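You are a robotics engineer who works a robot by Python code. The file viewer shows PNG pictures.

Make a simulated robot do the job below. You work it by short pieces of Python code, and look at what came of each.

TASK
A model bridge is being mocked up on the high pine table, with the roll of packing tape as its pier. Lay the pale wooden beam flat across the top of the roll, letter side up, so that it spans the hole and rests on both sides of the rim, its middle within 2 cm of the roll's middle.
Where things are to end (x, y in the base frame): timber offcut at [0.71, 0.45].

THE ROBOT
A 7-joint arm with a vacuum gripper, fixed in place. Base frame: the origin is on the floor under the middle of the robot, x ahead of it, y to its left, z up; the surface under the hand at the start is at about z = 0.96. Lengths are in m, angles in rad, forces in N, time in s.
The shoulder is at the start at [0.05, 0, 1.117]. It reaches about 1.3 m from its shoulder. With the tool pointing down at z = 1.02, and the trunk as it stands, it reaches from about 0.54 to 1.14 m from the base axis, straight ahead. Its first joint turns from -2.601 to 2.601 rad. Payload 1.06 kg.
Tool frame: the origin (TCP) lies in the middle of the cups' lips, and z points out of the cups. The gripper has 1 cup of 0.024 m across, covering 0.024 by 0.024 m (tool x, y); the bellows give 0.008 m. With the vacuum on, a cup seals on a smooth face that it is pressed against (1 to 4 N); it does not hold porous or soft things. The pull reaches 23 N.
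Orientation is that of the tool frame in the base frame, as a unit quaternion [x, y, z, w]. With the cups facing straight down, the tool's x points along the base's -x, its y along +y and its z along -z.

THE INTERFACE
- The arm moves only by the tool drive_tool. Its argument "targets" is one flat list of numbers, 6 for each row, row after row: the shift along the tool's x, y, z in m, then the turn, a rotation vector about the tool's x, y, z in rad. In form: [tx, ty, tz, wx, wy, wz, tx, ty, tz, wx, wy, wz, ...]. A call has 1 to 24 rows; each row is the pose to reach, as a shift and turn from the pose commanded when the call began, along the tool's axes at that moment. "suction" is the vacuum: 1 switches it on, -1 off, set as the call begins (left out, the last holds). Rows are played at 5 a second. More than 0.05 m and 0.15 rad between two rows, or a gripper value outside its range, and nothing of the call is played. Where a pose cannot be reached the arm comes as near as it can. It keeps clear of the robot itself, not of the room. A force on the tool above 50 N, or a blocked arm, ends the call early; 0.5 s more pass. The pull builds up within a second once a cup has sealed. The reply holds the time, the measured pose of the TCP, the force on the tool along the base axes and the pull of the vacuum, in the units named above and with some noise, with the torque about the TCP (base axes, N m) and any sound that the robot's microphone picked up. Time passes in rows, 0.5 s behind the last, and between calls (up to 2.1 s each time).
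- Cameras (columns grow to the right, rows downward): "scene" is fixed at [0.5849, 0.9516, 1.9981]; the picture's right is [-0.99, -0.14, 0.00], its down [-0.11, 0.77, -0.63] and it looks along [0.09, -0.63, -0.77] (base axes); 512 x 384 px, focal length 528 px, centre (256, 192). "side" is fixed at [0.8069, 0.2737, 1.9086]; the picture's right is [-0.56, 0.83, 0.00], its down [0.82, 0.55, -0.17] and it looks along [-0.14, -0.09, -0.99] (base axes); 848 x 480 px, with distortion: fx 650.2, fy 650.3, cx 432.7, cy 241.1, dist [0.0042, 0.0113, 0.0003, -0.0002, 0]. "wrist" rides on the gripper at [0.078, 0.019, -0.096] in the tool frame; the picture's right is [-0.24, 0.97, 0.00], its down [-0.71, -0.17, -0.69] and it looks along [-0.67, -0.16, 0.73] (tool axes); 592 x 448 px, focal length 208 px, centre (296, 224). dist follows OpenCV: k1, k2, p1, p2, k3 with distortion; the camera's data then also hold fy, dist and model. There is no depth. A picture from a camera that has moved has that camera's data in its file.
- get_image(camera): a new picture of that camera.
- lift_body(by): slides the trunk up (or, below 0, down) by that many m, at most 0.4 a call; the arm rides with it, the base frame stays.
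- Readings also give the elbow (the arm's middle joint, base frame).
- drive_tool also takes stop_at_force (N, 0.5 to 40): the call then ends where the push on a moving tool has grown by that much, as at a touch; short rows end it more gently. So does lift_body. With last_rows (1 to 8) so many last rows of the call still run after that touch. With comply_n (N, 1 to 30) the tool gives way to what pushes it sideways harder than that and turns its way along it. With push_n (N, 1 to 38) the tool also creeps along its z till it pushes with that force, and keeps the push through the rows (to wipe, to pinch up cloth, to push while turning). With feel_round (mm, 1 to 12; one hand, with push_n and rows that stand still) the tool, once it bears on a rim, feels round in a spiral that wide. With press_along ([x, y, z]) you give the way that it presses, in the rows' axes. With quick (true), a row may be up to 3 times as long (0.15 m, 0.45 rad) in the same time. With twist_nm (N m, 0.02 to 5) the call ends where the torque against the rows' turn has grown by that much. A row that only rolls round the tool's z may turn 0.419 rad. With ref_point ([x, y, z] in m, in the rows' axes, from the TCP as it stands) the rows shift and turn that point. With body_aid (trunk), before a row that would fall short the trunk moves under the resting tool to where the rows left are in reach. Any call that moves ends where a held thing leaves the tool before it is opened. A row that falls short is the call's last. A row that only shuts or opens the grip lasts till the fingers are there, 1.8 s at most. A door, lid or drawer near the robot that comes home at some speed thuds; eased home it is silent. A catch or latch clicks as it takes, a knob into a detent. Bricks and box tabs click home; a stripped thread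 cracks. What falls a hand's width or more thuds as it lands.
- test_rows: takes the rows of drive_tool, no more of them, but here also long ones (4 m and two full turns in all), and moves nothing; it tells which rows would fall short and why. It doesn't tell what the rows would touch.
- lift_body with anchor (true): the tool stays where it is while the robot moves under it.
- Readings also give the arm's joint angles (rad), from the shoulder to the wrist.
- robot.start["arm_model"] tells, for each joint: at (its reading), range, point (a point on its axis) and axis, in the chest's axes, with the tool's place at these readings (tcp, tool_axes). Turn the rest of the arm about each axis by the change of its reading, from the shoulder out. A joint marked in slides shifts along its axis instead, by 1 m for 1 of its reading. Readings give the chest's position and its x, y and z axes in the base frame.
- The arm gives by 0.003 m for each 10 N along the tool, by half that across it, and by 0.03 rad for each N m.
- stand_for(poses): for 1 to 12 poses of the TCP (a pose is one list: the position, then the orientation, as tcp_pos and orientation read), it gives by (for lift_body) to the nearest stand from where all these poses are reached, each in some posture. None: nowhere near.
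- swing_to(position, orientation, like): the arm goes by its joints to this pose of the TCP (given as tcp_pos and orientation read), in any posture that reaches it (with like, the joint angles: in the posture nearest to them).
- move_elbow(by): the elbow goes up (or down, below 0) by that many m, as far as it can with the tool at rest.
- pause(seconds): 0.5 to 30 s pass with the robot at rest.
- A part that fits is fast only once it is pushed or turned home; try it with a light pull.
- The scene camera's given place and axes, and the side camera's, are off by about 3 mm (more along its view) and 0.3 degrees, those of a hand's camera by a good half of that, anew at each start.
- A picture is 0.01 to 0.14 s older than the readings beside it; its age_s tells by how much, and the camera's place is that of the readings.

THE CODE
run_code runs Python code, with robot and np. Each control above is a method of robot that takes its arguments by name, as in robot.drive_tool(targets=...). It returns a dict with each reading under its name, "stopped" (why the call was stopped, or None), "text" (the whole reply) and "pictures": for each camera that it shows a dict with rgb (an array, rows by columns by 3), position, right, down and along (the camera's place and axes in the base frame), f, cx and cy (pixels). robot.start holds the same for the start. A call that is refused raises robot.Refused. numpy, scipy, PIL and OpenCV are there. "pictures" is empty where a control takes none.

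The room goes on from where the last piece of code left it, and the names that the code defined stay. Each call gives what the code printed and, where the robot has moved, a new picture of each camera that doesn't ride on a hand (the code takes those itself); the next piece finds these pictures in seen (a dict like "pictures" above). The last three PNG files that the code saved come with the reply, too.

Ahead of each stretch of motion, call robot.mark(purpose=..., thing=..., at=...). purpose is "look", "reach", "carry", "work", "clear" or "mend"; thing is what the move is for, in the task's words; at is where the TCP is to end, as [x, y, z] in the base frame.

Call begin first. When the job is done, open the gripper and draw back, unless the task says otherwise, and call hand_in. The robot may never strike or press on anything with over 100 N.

Request:
begin()

```text
The code runs in /workdir/runs/start0.
time: 0.0
tcp_pos: [0.8738, 0.3434, 1.259]
orientation: [0.0, 1.0, 0.001, 0.0]
contact_force: [-0.3, 1.1, -0.2]
ft_torque: [0.01, 0.03, 0.0]
pull: 0.1
joint angles: [-0.394, 1.93, 0.258, 0.216, 0.0, -1.93, 0.394]
elbow: [0.7872, 0.3066, 1.4144]
trunk travel left (down, up): [-0.612, 0.098]
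chest position: [0.0001, 0.0009, 1.1169]
chest axes: [[1.0, 0.0, 0.0], [0.0, 1.0, -0.0001], [0.0, 0.0001, 1.0]]
at 0 s; pictures: scene, side
```

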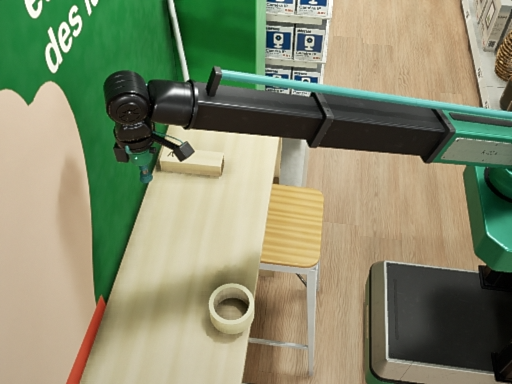

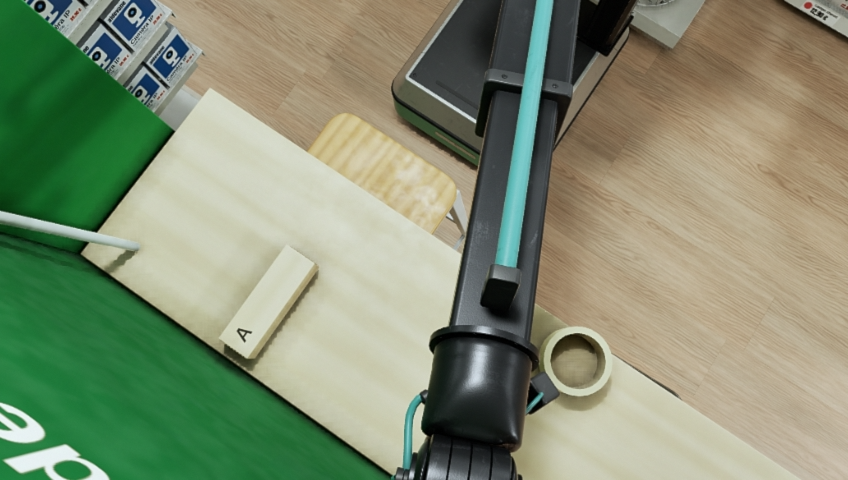

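```python
import cv2, json
from PIL import Image
s=robot.start
print({k:v for k,v in s.items() if k not in('pictures',)})
P={}
for c in ['scene','side','wrist']:
    r=robot.get_image(camera=c)
    P[c]=r['pictures'][c]
    print(c,{k:v for k,v in P[c].items() if k!='rgb'})
    Image.fromarray(P[c]['rgb']).save(f'{c}0.png')
```

```text
{'stopped': None, 'text': 'time: 0.0\ntcp_pos: [0.8738, 0.3434, 1.259]\norientation: [0.0, 1.0, 0.001, 0.0]\ncontact_force: [-0.3, 1.1, -0.2]\nft_torque: [0.01, 0.03, 0.0]\npull: 0.1\njoint angles: [-0.394, 1.93, 0.258, 0.216, 0.0, -1.93, 0.394]\nelbow: [0.7872, 0.3066, 1.4144]\ntrunk travel left (down, up): [-0.612, 0.098]\nchest position: [0.0001, 0.0009, 1.1169]\nchest axes: [[1.0, 0.0, 0.0], [0.0, 1.0, -0.0001], [0.0, 0.0001, 1.0]]', 'time': 0.0, 'tcp_pos': [0.8738, 0.3434, 1.259], 'orientation': [0.0, 1.0, 0.001, 0.0], 'contact_force': [-0.3, 1.1, -0.2], 'ft_torque': [0.01, 0.03, 0.0], 'pull': 0.1, 'joint angles': [-0.394, 1.93, 0.258, 0.216, 0.0, -1.93, 0.394], 'elbow': [0.7872, 0.3066, 1.4144], 'trunk travel left (down, up)': [-0.612, 0.098], 'chest position': [0.0001, 0.0009, 1.1169], 'chest axes': [[1.0, 0.0, 0.0], [0.0, 1.0, -0.0001], [0.0, 0.0001, 1.0]], 'arm_model': {'at': [-0.3941, 1.92964, 0.25761, 0.21607, 0.0, -1.92964, 0.3941], 'range': [[-2.56563, 2.56563], [0.66323, 2.40855], [0.0, 0.31416], [0.0, 0.31416], [-2.86234, 2.86234], [-2.00713, 2.00713], [-3.00197, 3.00197]], 'point': [[0.05, -0.0001, -0.1299], [0.05, -0.0001, 0.0001], [0.5839, 0.2219, 0.217], [0.788, 0.3068, 0.2999], [0.788, 0.3068, 0.2999], [0.8745, 0.3428, 0.3351], [0.8745, 0.3428, 0.2701]], 'axis': [[0.0, 0.0001, -1.0], [0.384, -0.9233, -0.0001], [0.8645, 0.3595, 0.3512], [0.8645, 0.3595, 0.3512], [0.8645, 0.3595, 0.3512], [0.384, -0.9233, -0.0001], [0.0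, 0.0001, -1.0]], 'slides': [False, False, True, True, False, False, False], 'tcp': [0.8745, 0.3428, 0.1421], 'tool_axes': [[-1.0, 0.0, 0.0], [0.0, 1.0, 0.0001], [0.0, 0.0001, -1.0]]}}
scene {'position': array([0.5849, 0.9516, 1.9981]), 'right': array([-0.9904, -0.1381,  0.    ]), 'down': array([-0.1068,  0.7658, -0.6341]), 'along': array([ 0.0876, -0.6281, -0.7732]), 'f': 527.5, 'cx': 256.0, 'cy': 192.0, 'age_s': 0.049}
side {'position': array([0.8069, 0.2737, 1.9086]), 'right': array([-0.5569,  0.8306,  0.    ]), 'down': array([ 0.8184,  0.5488, -0.1704]), 'along': array([-0.1416, -0.0949, -0.9854]), 'f': 650.2, 'cx': 432.7, 'cy': 241.1, 'fy': 650.3, 'dist': array([ 0.0042,  0.0113,  0.0003, -0.0002,  0.    ]), 'model': 'radial', 'age_s': 0.024}
wrist {'position': array([0.7978, 0.3632, 1.3557]), 'right': array([2.344e-01, 9.722e-01, 7.000e-04]), 'down': array([ 0.7075, -0.1711,  0.6856]), 'along': array([ 0.6667, -0.1603, -0.7279]), 'f': 207.5, 'cx': 296.0, 'cy': 224.0, 'age_s': 0.027}
at 0 s; pictures: scene0.png, side0.png, wrist0.png
```

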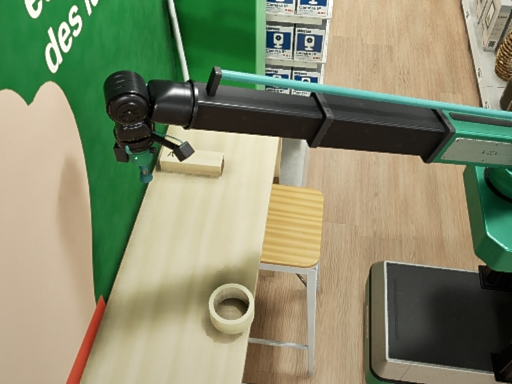

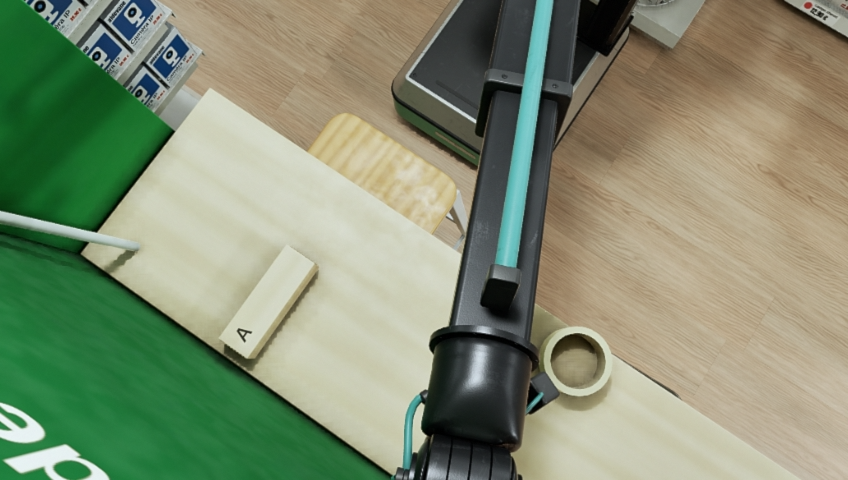

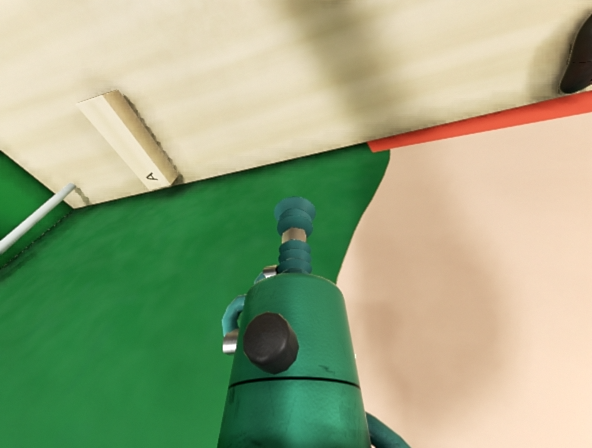

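```python
def crop(pic,x0,y0,x1,y1,k,name,step=10):
    im=pic['rgb'][y0:y1,x0:x1]
    im=cv2.resize(im,None,fx=k,fy=k,interpolation=cv2.INTER_CUBIC).copy()
    for x in range((x0//step+1)*step,x1,step):
        X=int((x-x0+.5)*k); cv2.line(im,(X,0),(X,8),(255,0,0),1); cv2.putText(im,str(x),(X-12,20),0,0.35,(255,0,0),1)
    for y in range((y0//step+1)*step,y1,step):
        Y=int((y-y0+.5)*k); cv2.line(im,(0,Y),(8,Y),(255,0,0),1); cv2.putText(im,str(y),(10,Y+4),0,0.35,(255,0,0),1)
    Image.fromarray(im).save(name)
crop(P['side'],205,235,335,370,7,'a.png')
crop(P['side'],525,315,630,410,8,'b.png')
crop(P['scene'],195,270,270,345,12,'c.png')
```

```text
at 0 s; pictures: a.png, b.png, c.png
```

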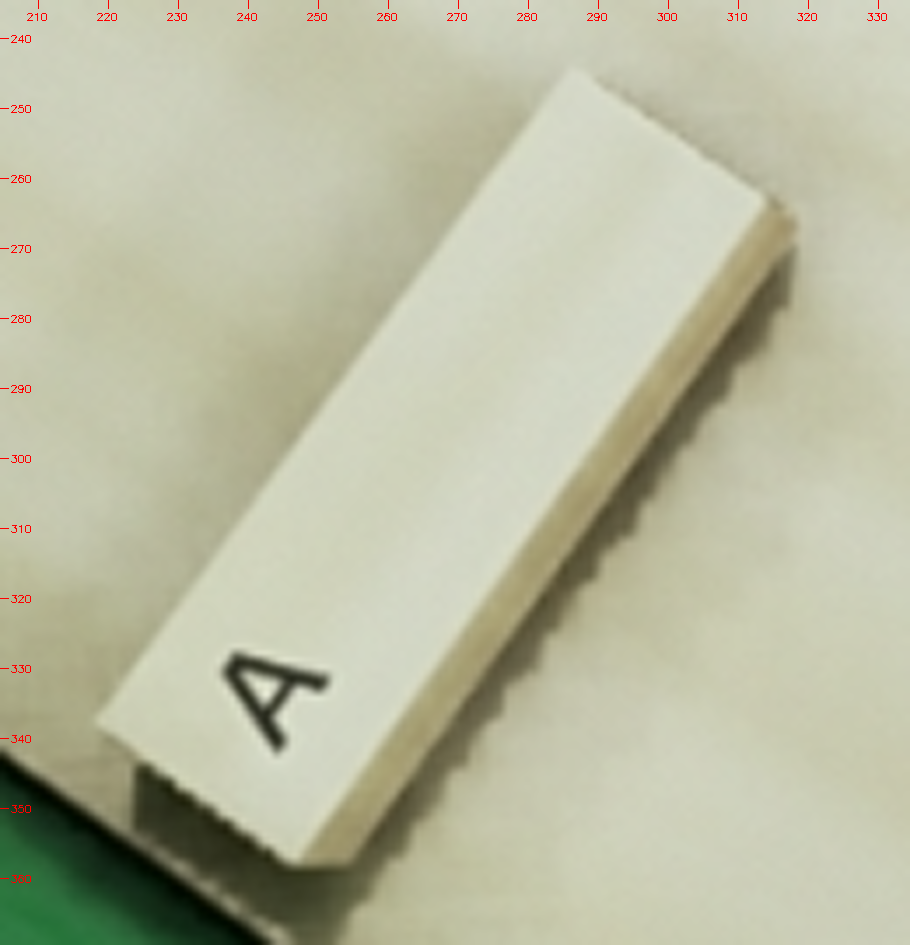

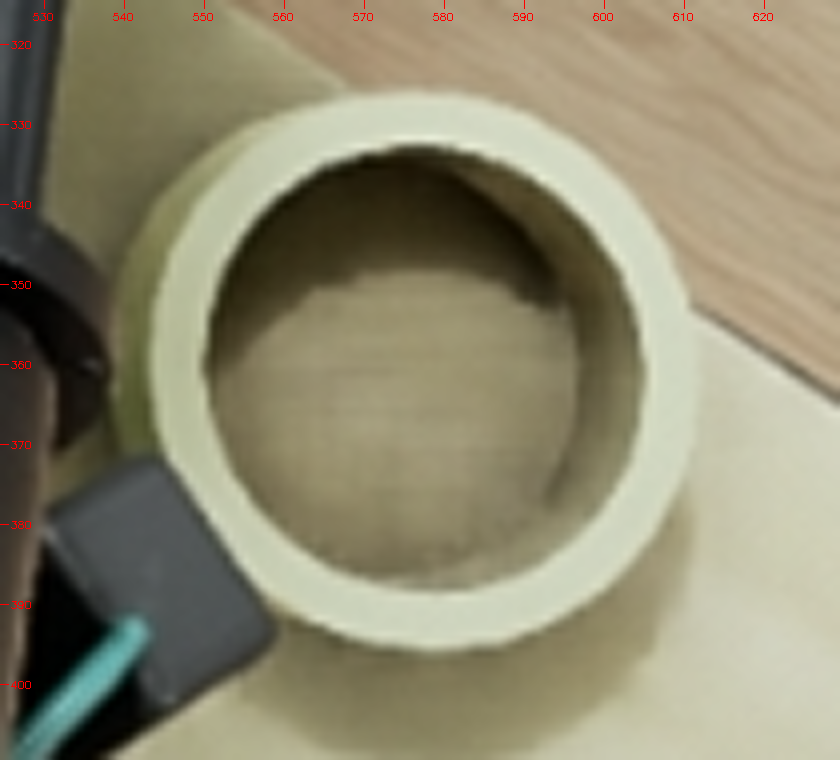

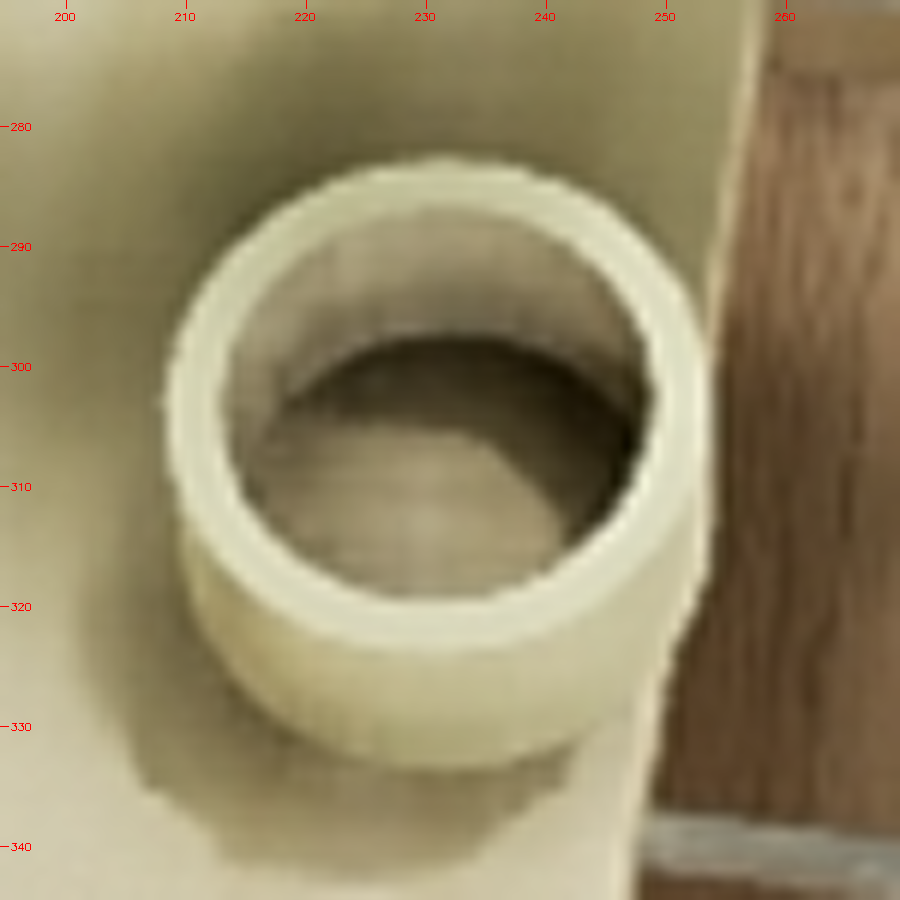

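```python
crop(P['scene'],150,135,235,190,11,'a.png')
crop(P['wrist'],65,80,190,200,7,'b.png')
crop(P['wrist'],492,0,592,130,6,'c.png')
```

```text
at 0 s; pictures: a.png, b.png, c.png
```

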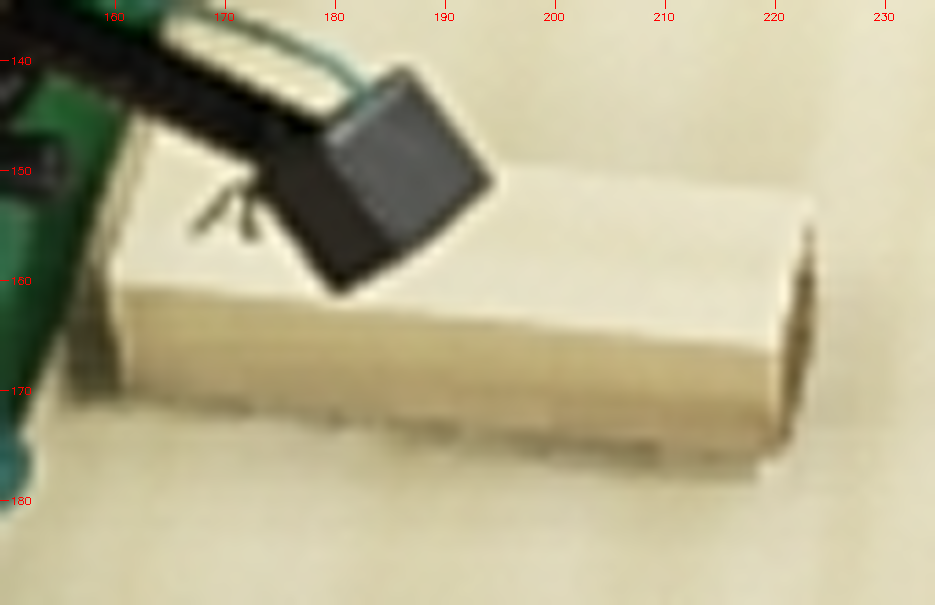

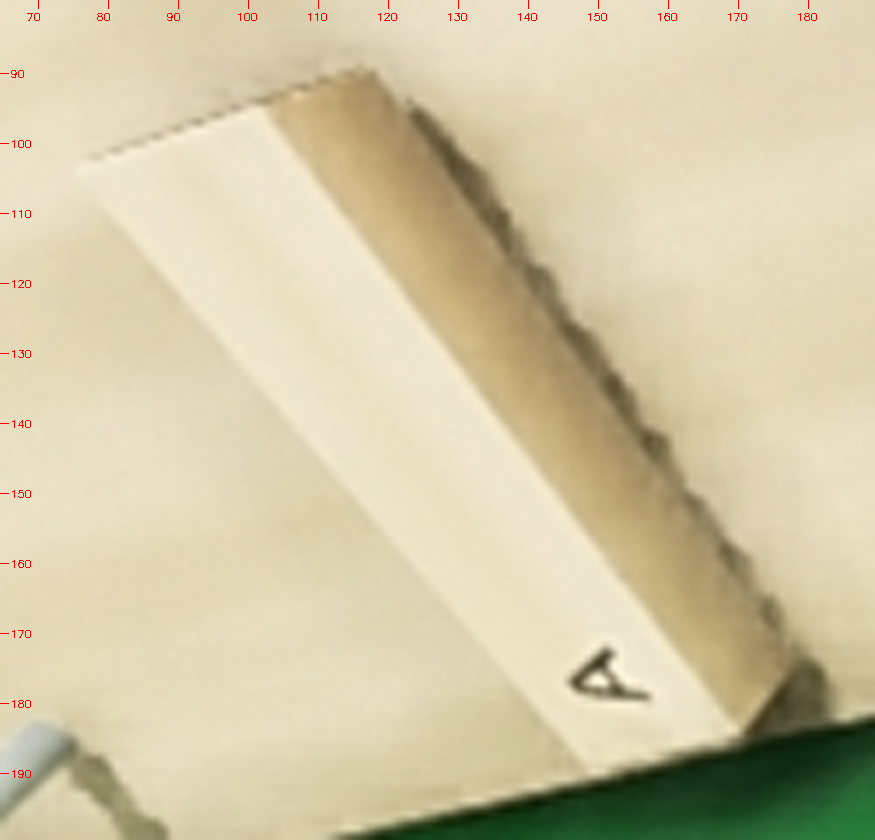

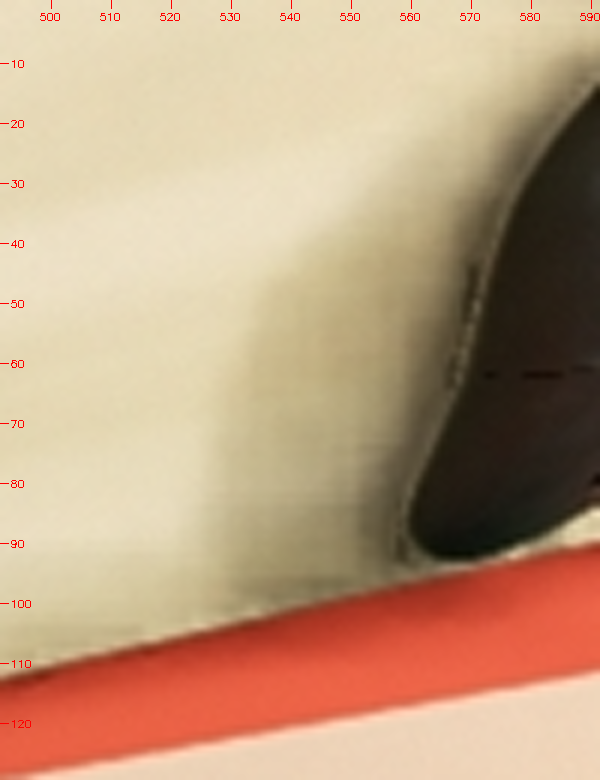

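```python
def ray(p,u,v):
    if 'dist' in p:
        K=np.array([[p['f'],0,p['cx']],[0,p['fy'],p['cy']],[0,0,1]])
        x,y=cv2.undistortPoints(np.array([[[u,v]]],float),K,np.array(p['dist']))[0,0]
    else: x,y=(u-p['cx'])/p['f'],(v-p['cy'])/p['f']
    d=p['along']+x*p['right']+y*p['down']
    return np.array(p['position']),d/np.linalg.norm(d)
def onz(p,u,v,z):
    o,d=ray(p,u,v); return o+d*(z-o[2])/d[2]
def tri(obs):
    A=np.zeros((3,3));b=np.zeros(3);R=[]
    for p,u,v in obs:
        o,d=ray(p,u,v);M=np.eye(3)-np.outer(d,d);A+=M;b+=M@o;R.append((o,M))
    X=np.linalg.solve(A,b)
    return X.round(4),[round(np.linalg.norm(M@(X-o)),4) for o,M in R]
def proj(p,X):
    d=np.array(X)-p['position'];x=d@p['right']/(d@p['along']);y=d@p['down']/(d@p['along'])
    if 'dist' in p:
        k1,k2,p1,p2,k3=p['dist'];r=x*x+y*y;g=1+k1*r+k2*r*r
        x,y=x*g+2*p1*x*y+p2*(r+2*x*x),y*g+p1*(r+2*y*y)+2*p2*x*y
    return np.array([p['cx']+p['f']*x,p['cy']+p.get('fy',p['f'])*y])
S,C,W=P['side'],P['scene'],P['wrist']
print('near +y top',tri([(S,314.2,263.2),(C,220.3,166.3),(W,101.8,94.5)]))
print('near -y top',tri([(S,286.3,243.7),(C,223.3,152.5),(W,75,103)]))
print('far +y top',tri([(S,246.8,358.2),(C,159.7,160.3),(W,170.3,184.8)]))
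print('far -y top',tri([(S,218,337.5),(W,149,190.3)]))
print('near +y bot',tri([(S,319,267),(C,220.5,176),(W,117.5,89)]))
print('far +y bot',tri([(S,254.5,358.2),(C,161,170.3),(W,178,173.5)]))
print('roll',tri([(S,577.6,360.6),(C,231,303)]))
for z in (0.995,1.0,1.005):
    cs=np.array([onz(S,*uv,z) for uv in [(314.2,263.2),(286.3,243.7),(218,337.5),(246.8,358.2)]]);print(z,cs.round(4),cs.mean(0))
for z in (1.0,1.01):
    print(onz(S,577.6,360.6,z),onz(C,231,303,z),np.linalg.norm(onz(S,543.5,360.6,z)-onz(S,612,360.6,z)),np.linalg.norm(onz(S,550,360.6,z)-onz(S,605.5,360.6,z)))
print('table', [onz(S,*uv,0.96).round(3) for uv in [(210,88),(82,253),(390,477),(680,398)]])
print('pole',tri([(S,138,246),(W,73,185)]))
print('dark',onz(W,562,90,0.97))
```

```text
near +y top (array([0.7986, 0.0651, 0.9969]), [np.float64(0.0031), np.float64(0.0024), np.float64(0.0012)])
near -y top (array([0.7985, 0.0166, 0.998 ]), [np.float64(0.0038), np.float64(0.0033), np.float64(0.0009)])
far +y top (array([0.958 , 0.0658, 0.9979]), [np.float64(0.0037), np.float64(0.0025), np.float64(0.0027)])
far -y top (array([0.9564, 0.0174, 1.0034]), [np.float64(0.0035), np.float64(0.0035)])
near +y bot (array([0.799 , 0.0661, 0.9605]), [np.float64(0.0034), np.float64(0.0032), np.float64(0.0008)])
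far +y bot (array([0.9584, 0.0652, 0.957 ]), [np.float64(0.0035), np.float64(0.0037), np.float64(0.0009)])
roll (array([0.706 , 0.4447, 1.0015]), [np.float64(0.0022), np.float64(0.0022)])
0.995 [[0.7955 0.0639 0.995 ]
 [0.7949 0.0146 0.995 ]
 [0.9545 0.0137 0.995 ]
 [0.955  0.0638 0.995 ]] [0.87496772 0.03899984 0.995     ]
1.0 [[0.7956 0.0651 1.    ]
 [0.7949 0.016  1.    ]
 [0.9537 0.0151 1.    ]
 [0.9542 0.0649 1.    ]] [0.87459519 0.04028432 1.        ]
1.005 [[0.7957 0.0662 1.005 ]
 [0.795  0.0174 1.005 ]
 [0.9529 0.0165 1.005 ]
 [0.9534 0.0661 1.005 ]] [0.87422267 0.0415688  1.005     ]
[0.70380598 0.44432393 1.        ] [0.70827087 0.44473964 1.        ] 0.09406962902416661 0.07621773871156896
[0.70494062 0.44244605 1.01      ] [0.70703481 0.44981789 1.01      ] 0.09303430402940353 0.0753788906077657
table [array([ 0.663, -0.236,  0.96 ]), array([ 0.973, -0.237,  0.96 ]), array([0.98 , 0.319, 0.96 ]), array([0.663, 0.6  , 0.96 ])]
pole (array([ 0.9222, -0.1715,  0.9655]), [np.float64(0.004), np.float64(0.004)])
dark [0.96605772 0.75771431 0.97      ]
at 0 s; pictures: none, as the robot has not moved
```

```python
from scipy.spatial.transform import Rotation as Rot
R0=np.diag([-1.,1,-1])
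cmd=np.array(robot.start['tcp_pos'])
def bez(ctrl,n):
    from math import comb
    ctrl=np.array(ctrl,float);m=len(ctrl)-1
    t=np.linspace(0,1,600)
    B=sum(comb(m,i)*((1-t)**(m-i)*t**i)[:,None]*ctrl[i] for i in range(m+1))
    L=np.r_[0,np.cumsum(np.linalg.norm(np.diff(B,axis=0),axis=1))]
    u=(np.arange(n)+.5)/n
    v=np.minimum(1,np.minimum(u,1-u)/0.28); v=np.sin(v*np.pi/2)
    s=np.cumsum(v)/v.sum()*L[-1]
    return np.stack([np.interp(s,L,B[:,k]) for k in range(3)],1)
def rows(pts,frm):
    return [float(x) for p in pts for x in list(R0.T@(p-frm))+[0,0,0]]
goal=np.array([0.877,0.041,1.022])
pts=bez([cmd,[0.876,0.14,1.2],[0.877,0.041,1.13],goal],13)
print(np.linalg.norm(np.diff(np.vstack([cmd,pts]),axis=0),axis=1).round(3))
t=robot.test_rows(targets=rows(np.vstack([pts,[[0.877,0.041,0.99],[0.86,0.06,1.09],[0.706,0.445,1.1],[0.706,0.445,1.035]]]),cmd))
print(t['text'])
```

```text
[0.008 0.024 0.035 0.04  0.04  0.04  0.04  0.04  0.04  0.039 0.035 0.024
 0.008]
every row is in reach
at 0 s; pictures: scene, side
```

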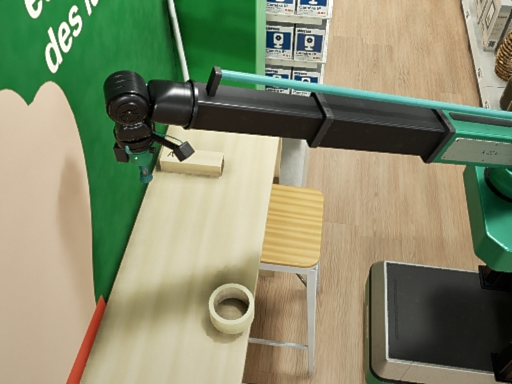

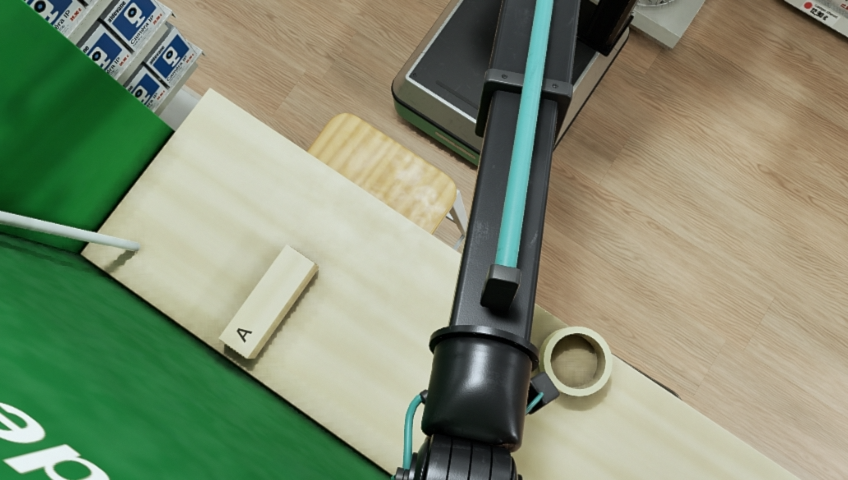

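```python
robot.mark(purpose="reach",thing="pale wooden beam",at=[0.877,0.041,0.997])
r=robot.drive_tool(targets=rows(pts,cmd)); cmd=goal.copy()
print(r['text'])
W1=robot.get_image(camera='wrist')['pictures']['wrist']
im=cv2.resize(W1['rgb'],None,fx=2,fy=2,interpolation=cv2.INTER_CUBIC)
for dx in(-.08,0,.08):
    for dy in(-.025,.025):
        u=proj(W1,[0.877+dx,0.041+dy,0.998]);cv2.circle(im,tuple(int(a*2+.5) for a in u),3,(255,0,0),-1)
Image.fromarray(im).save('a.png')
```

```text
time: 3.1
tcp_pos: [0.8766, 0.0399, 1.0233]
orientation: [0.0, 1.0, 0.001, 0.0]
contact_force: [0.2, -0.8, -0.4]
ft_torque: [-0.01, -0.01, 0.02]
pull: 0.0
joint angles: [-0.049, 1.689, 0.195, 0.159, 0.0, -1.689, 0.049]
elbow: [0.7799, 0.0372, 1.2068]
joints allow a turn about the tool's z of: [2.967, -2.967]
trunk travel left (down, up): [-0.612, 0.098]
chest position: [0.0, 0.0009, 1.1169]
chest axes: [[1.0, 0.0, 0.0001], [0.0, 1.0, 0.0], [-0.0001, 0.0, 1.0]]
at 3 s; pictures: scene, side, a.png
```

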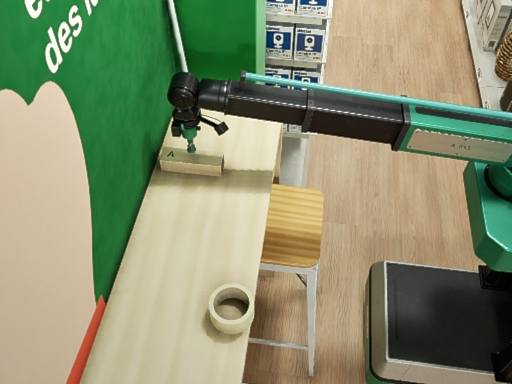

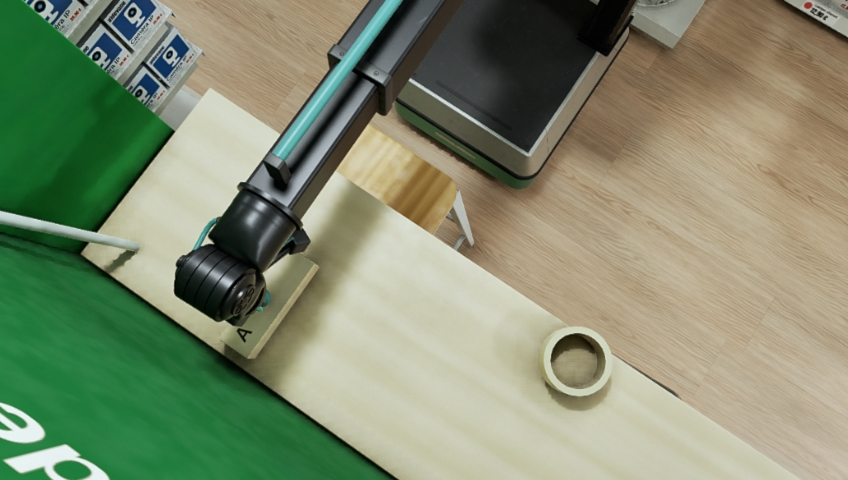

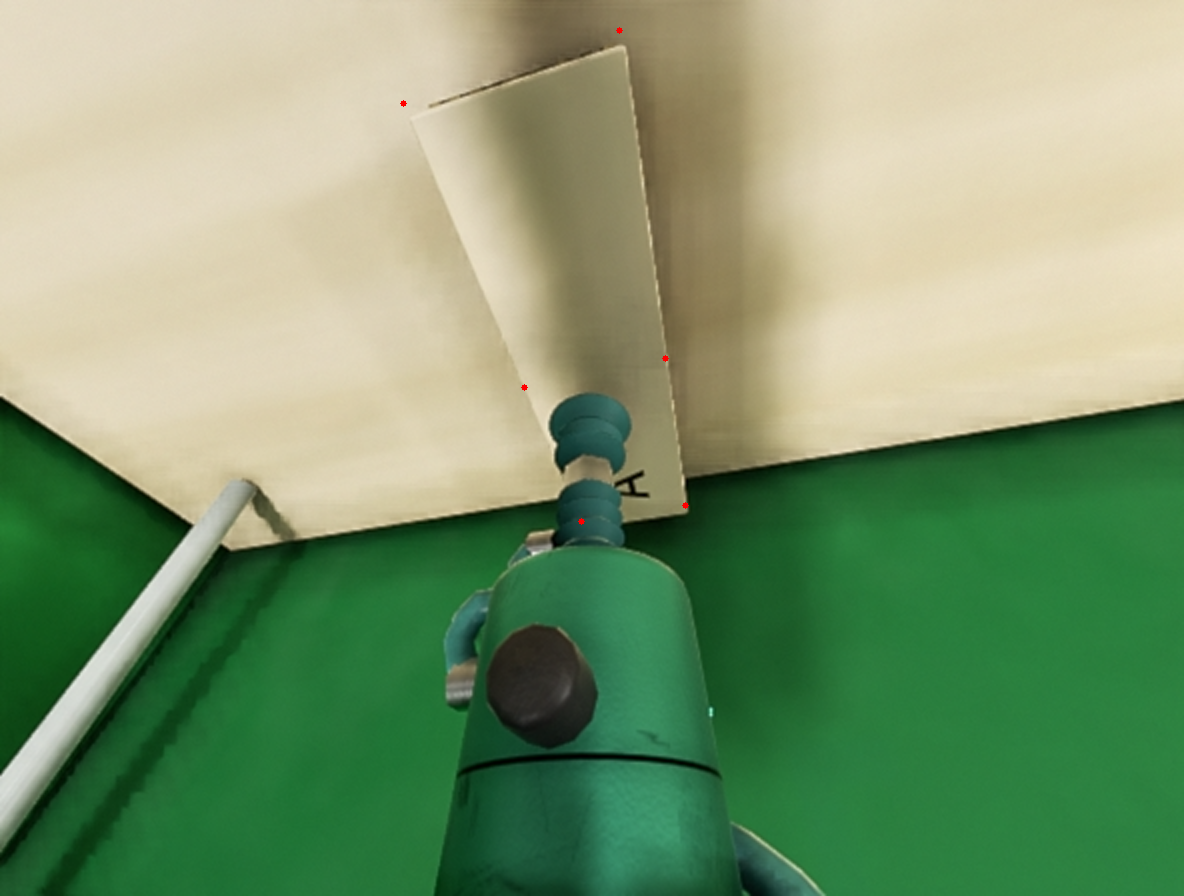

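```python
for z in (0.996,0.998,1.0,1.002):
    c=np.array([onz(W1,u/2-.25,v/2-.25,z) for u,v in [(411,119),(626,45),(689,513)]]);print(z,c.round(4).tolist(),((c[0]+c[2])/2).round(4))
print(tri([(W1,411/2-.25,119/2-.25),(W,75,103)]),tri([(W1,626/2-.25,45/2-.25),(W,101.8,94.5)]),tri([(W1,689/2-.25,513/2-.25),(W,170.3,184.8)]))
print(proj(W1,r['tcp_pos'])*2)
```

```text
0.996 [[0.7998, 0.0155, 0.996], [0.7994, 0.067, 0.996], [0.9654, 0.0673, 0.996]] [0.8826 0.0414 0.996 ]
0.998 [[0.7998, 0.0162, 0.998], [0.7994, 0.0668, 0.998], [0.9627, 0.0672, 0.998]] [0.8813 0.0417 0.998 ]
1.0 [[0.7998, 0.0169, 1.0], [0.7994, 0.0667, 1.0], [0.9601, 0.067, 1.0]] [0.88  0.042 1.   ]
1.002 [[0.7998, 0.0176, 1.002], [0.7994, 0.0666, 1.002], [0.9574, 0.0669, 1.002]] [0.8786 0.0423 1.002 ]
(array([0.7995, 0.0165, 0.9987]), [np.float64(0.0003), np.float64(0.0003)]) (array([0.7995, 0.0667, 0.9998]), [np.float64(0.0001), np.float64(0.0001)]) (array([0.9594, 0.0669, 1.0008]), [np.float64(0.0002), np.float64(0.0002)])
[588.66912194 419.42363138]
at 3 s; pictures: none, as the robot has not moved
```

```python
robot.mark(purpose="reach",thing="pale wooden beam",at=[0.879,0.042,0.997])
pts=np.array([[0.878,0.0415,1.017],[0.879,0.042,1.012],[0.879,0.042,1.007],[0.879,0.042,1.002],[0.879,0.042,0.999],[0.879,0.042,0.996],[0.879,0.042,0.994],[0.879,0.042,0.992]])
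r=robot.drive_tool(targets=rows(pts,cmd),suction=1,stop_at_force=3)
print(r['text'])
```

```text
time: 4.8
tcp_pos: [0.879, 0.0406, 1.0009]
orientation: [0.0, 1.0, 0.001, 0.0]
contact_force: [-0.3, -0.7, -0.1]
ft_torque: [-0.04, 0.02, 0.0]
pull: 23.2
joint angles: [-0.051, 1.663, 0.195, 0.159, 0.0, -1.663, 0.051]
elbow: [0.7814, 0.0374, 1.1844]
joints allow a turn about the tool's z of: [2.967, -2.967]
trunk travel left (down, up): [-0.612, 0.098]
chest position: [0.0002, 0.0009, 1.1169]
chest axes: [[1.0, 0.0, -0.0001], [0.0, 1.0, -0.0001], [0.0001, 0.0001, 1.0]]
stopped in row 6: the force on the tool changed by as much as was asked; the commanded pose now lies on the row's line, as far along as the tool got
at 5 s; pictures: scene, side
```

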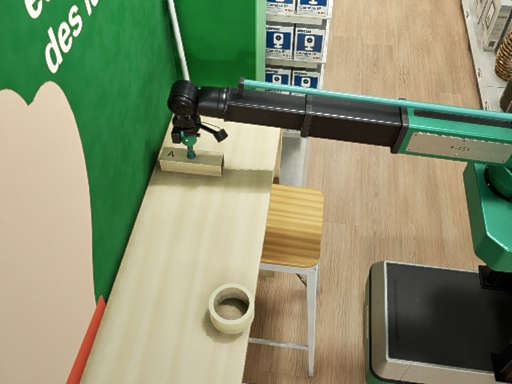

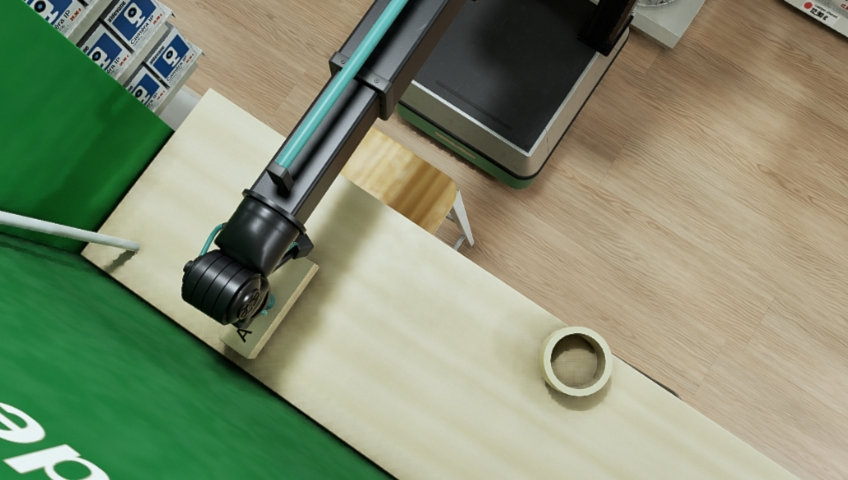

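```python
Wg=robot.get_image(camera='wrist')['pictures']['wrist']
S1=seen['side'];C1=seen['scene']
cmd=np.array([0.879,0.0415,1.0005])
goal=np.array([0.709,0.447,1.072])
pts=bez([cmd,[0.875,0.0415,1.16],[0.78,0.22,1.11],[0.709,0.447,1.17],goal],19)
d=np.linalg.norm(np.diff(np.vstack([cmd,pts]),axis=0),axis=1);print(d.round(3));print(pts.round(3))
assert d.max()<0.05 and pts[pts[:,1]>0.3,2].min()>1.07
robot.mark(purpose="carry",thing="pale wooden beam",at=[0.709,0.447,1.048])
r=robot.drive_tool(targets=rows(pts,cmd)); cmd=goal.copy()
print(r['text'])
W2=robot.get_image(camera='wrist')['pictures']['wrist']
Image.fromarray(cv2.resize(W2['rgb'],None,fx=2,fy=2,interpolation=cv2.INTER_CUBIC)).save('a.png')
Image.fromarray(Wg['rgb']).save('b.png')
```

```text
[0.005 0.015 0.024 0.03  0.034 0.035 0.035 0.035 0.035 0.035 0.035 0.035
 0.035 0.035 0.034 0.03  0.023 0.015 0.005]
[[0.879 0.042 1.006]
 [0.878 0.043 1.021]
 [0.875 0.048 1.043]
 [0.867 0.061 1.069]
 [0.855 0.085 1.09 ]
 [0.841 0.113 1.105]
 [0.827 0.144 1.115]
 [0.813 0.175 1.121]
 [0.799 0.207 1.126]
 [0.786 0.239 1.129]
 [0.773 0.272 1.13 ]
 [0.76  0.304 1.131]
 [0.748 0.337 1.13 ]
 [0.736 0.37  1.127]
 [0.724 0.401 1.12 ]
 [0.715 0.428 1.108]
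 [0.71  0.443 1.091]
 [0.709 0.447 1.077]
 [0.709 0.447 1.072]]
time: 8.9
tcp_pos: [0.7102, 0.4465, 1.0732]
orientation: [0.0, 1.0, 0.001, 0.0]
contact_force: [0.2, -0.7, -1.5]
ft_torque: [-0.02, -0.01, 0.0]
pull: 22.9
joint angles: [-0.595, 1.756, 0.182, 0.148, 0.0, -1.756, 0.595]
elbow: [0.63, 0.3924, 1.2458]
joints allow a turn about the tool's z of: [2.269, -3.491]
trunk travel left (down, up): [-0.612, 0.098]
chest position: [0.0002, 0.001, 1.1169]
chest axes: [[1.0, 0.0, -0.0001], [0.0, 1.0, -0.0002], [0.0001, 0.0002, 1.0]]
at 9 s; pictures: scene, side, a.png, b.png
```

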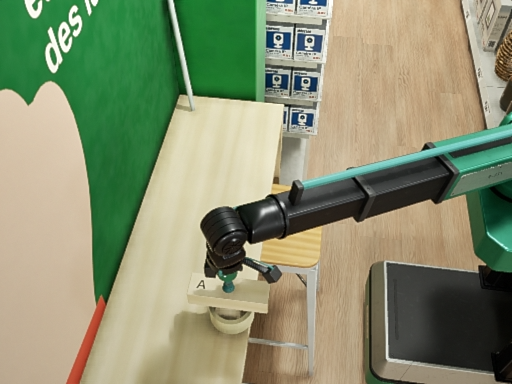

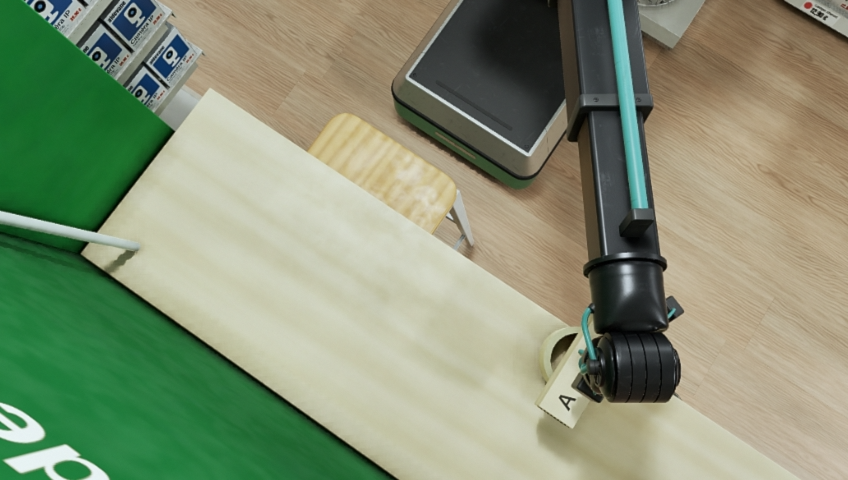

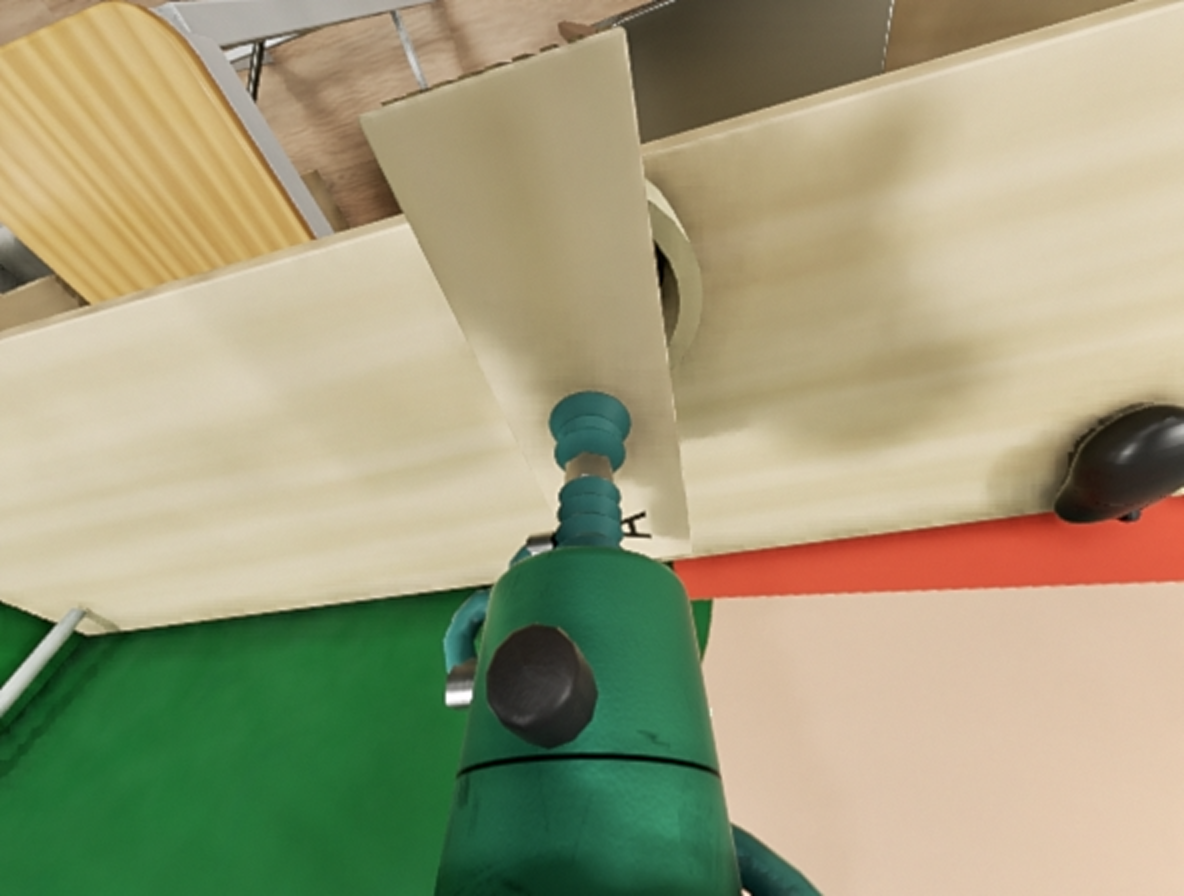

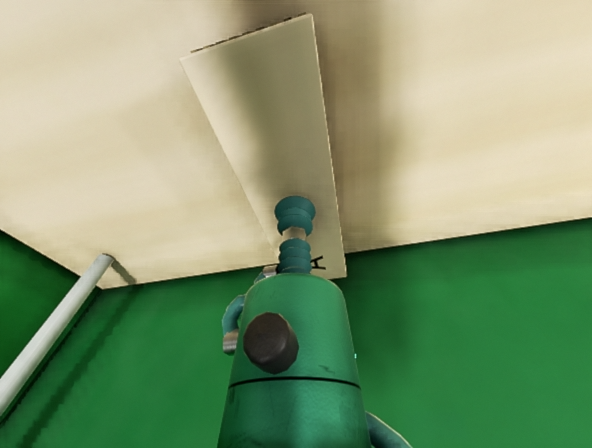

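```python
def over(p,box,k,name,cen,beam=None):
    x0,y0,x1,y1=box
    im=cv2.resize(p['rgb'][y0:y1,x0:x1],None,fx=k,fy=k,interpolation=cv2.INTER_CUBIC).copy()
    f=lambda X:tuple(int(a) for a in (proj(p,X)-[x0,y0]+.5)*k)
    for rr in(0.038,0.0468):
        for a in np.linspace(0,2*np.pi,48): cv2.circle(im,f(np.array(cen)+[rr*np.cos(a),rr*np.sin(a),0]),2,(255,0,0),-1)
    if beam is not None:
        for dx in(-.08,.08):
            for dy in(-.025,.025):
                for dz in (0,-.04): cv2.circle(im,f(np.array(beam)+[dx,dy,dz]),3,(0,0,255),-1)
    Image.fromarray(im).save(name)
b=np.array(r['tcp_pos'])+[0.0005,0.001,-0.001]
over(W2,(230,60,390,220),6,'a.png',[0.709,0.447,1.008],b)
over(seen['scene'],(175,255,285,345),8,'b.png',[0.709,0.447,1.008],b)
over(seen['side'],(520,310,640,440),7,'c.png',[0.709,0.447,1.008],b)
```

```text
at 9 s; pictures: a.png, b.png, c.png
```

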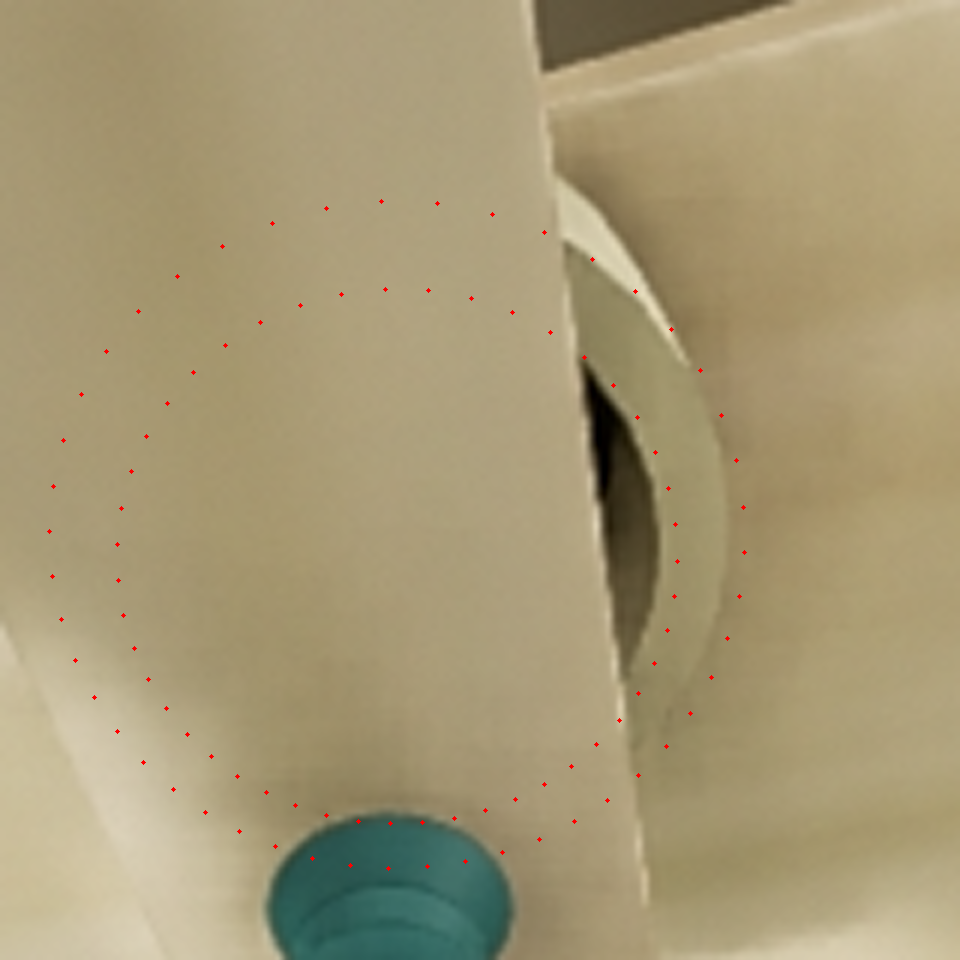

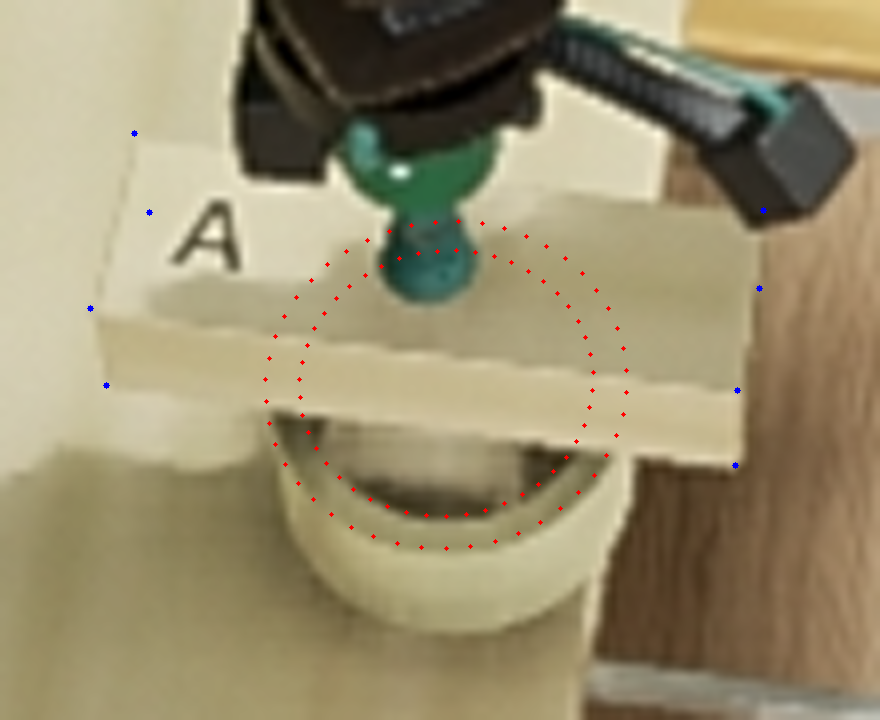

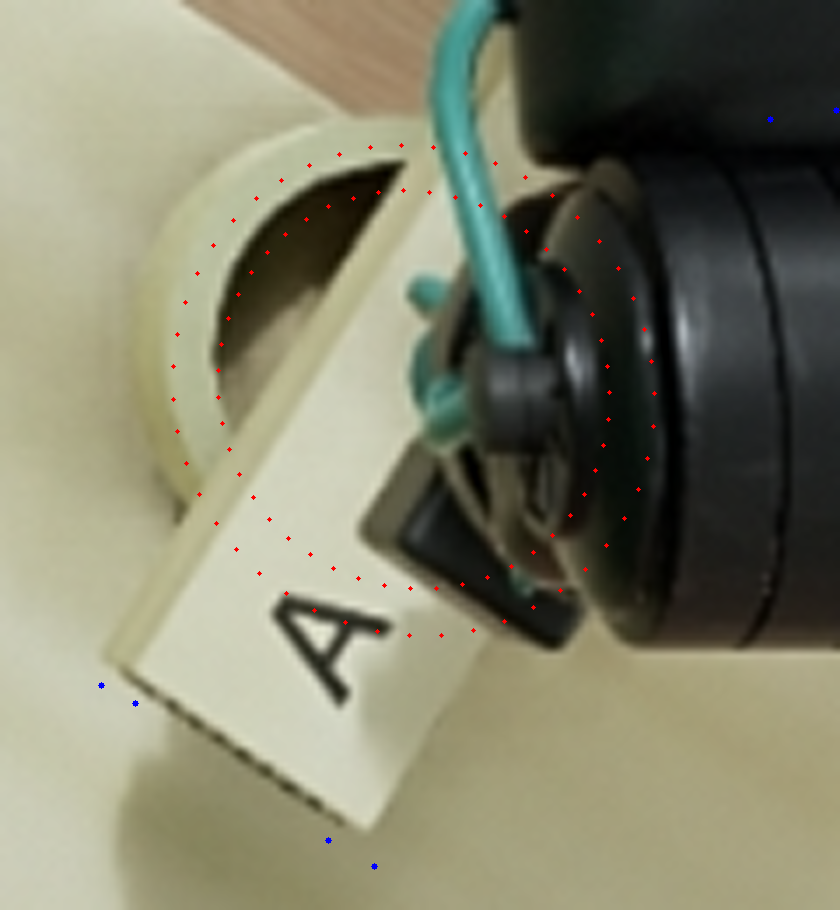

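```python
robot.mark(purpose="carry",thing="pale wooden beam",at=[0.709,0.445,1.048])
pts=np.array([[0.7083,0.4463,1.067]]+[[0.7077,0.4457,z] for z in (1.062,1.057,1.053,1.050,1.0475,1.045,1.0425,1.040,1.0375)])
r=robot.drive_tool(targets=rows(pts,cmd),stop_at_force=2.5)
print(r['text'])
W3=robot.get_image(camera='wrist')['pictures']['wrist']
Image.fromarray(W3['rgb']).save('a.png')
crop(robot.get_image(camera='scene')['pictures']['scene'],175,255,285,345,8,'b.png')
```

```text
time: 11.2
tcp_pos: [0.7079, 0.4452, 1.0462]
orientation: [0.0, 1.0, 0.001, 0.0]
contact_force: [0.1, -0.3, -1.8]
ft_torque: [-0.01, 0.05, 0.02]
pull: 22.8
joint angles: [-0.595, 1.724, 0.178, 0.147, 0.0, -1.724, 0.595]
elbow: [0.6266, 0.3912, 1.2249]
joints allow a turn about the tool's z of: [2.269, -3.491]
trunk travel left (down, up): [-0.612, 0.098]
chest position: [0.0, 0.0009, 1.1168]
chest axes: [[1.0, 0.0, 0.0001], [0.0, 1.0, -0.0001], [-0.0001, 0.0001, 1.0]]
stopped in row 9: the force on the tool changed by as much as was asked; the commanded pose now lies on the row's line, as far along as the tool got
at 11 s; pictures: scene, side, a.png, b.png
```

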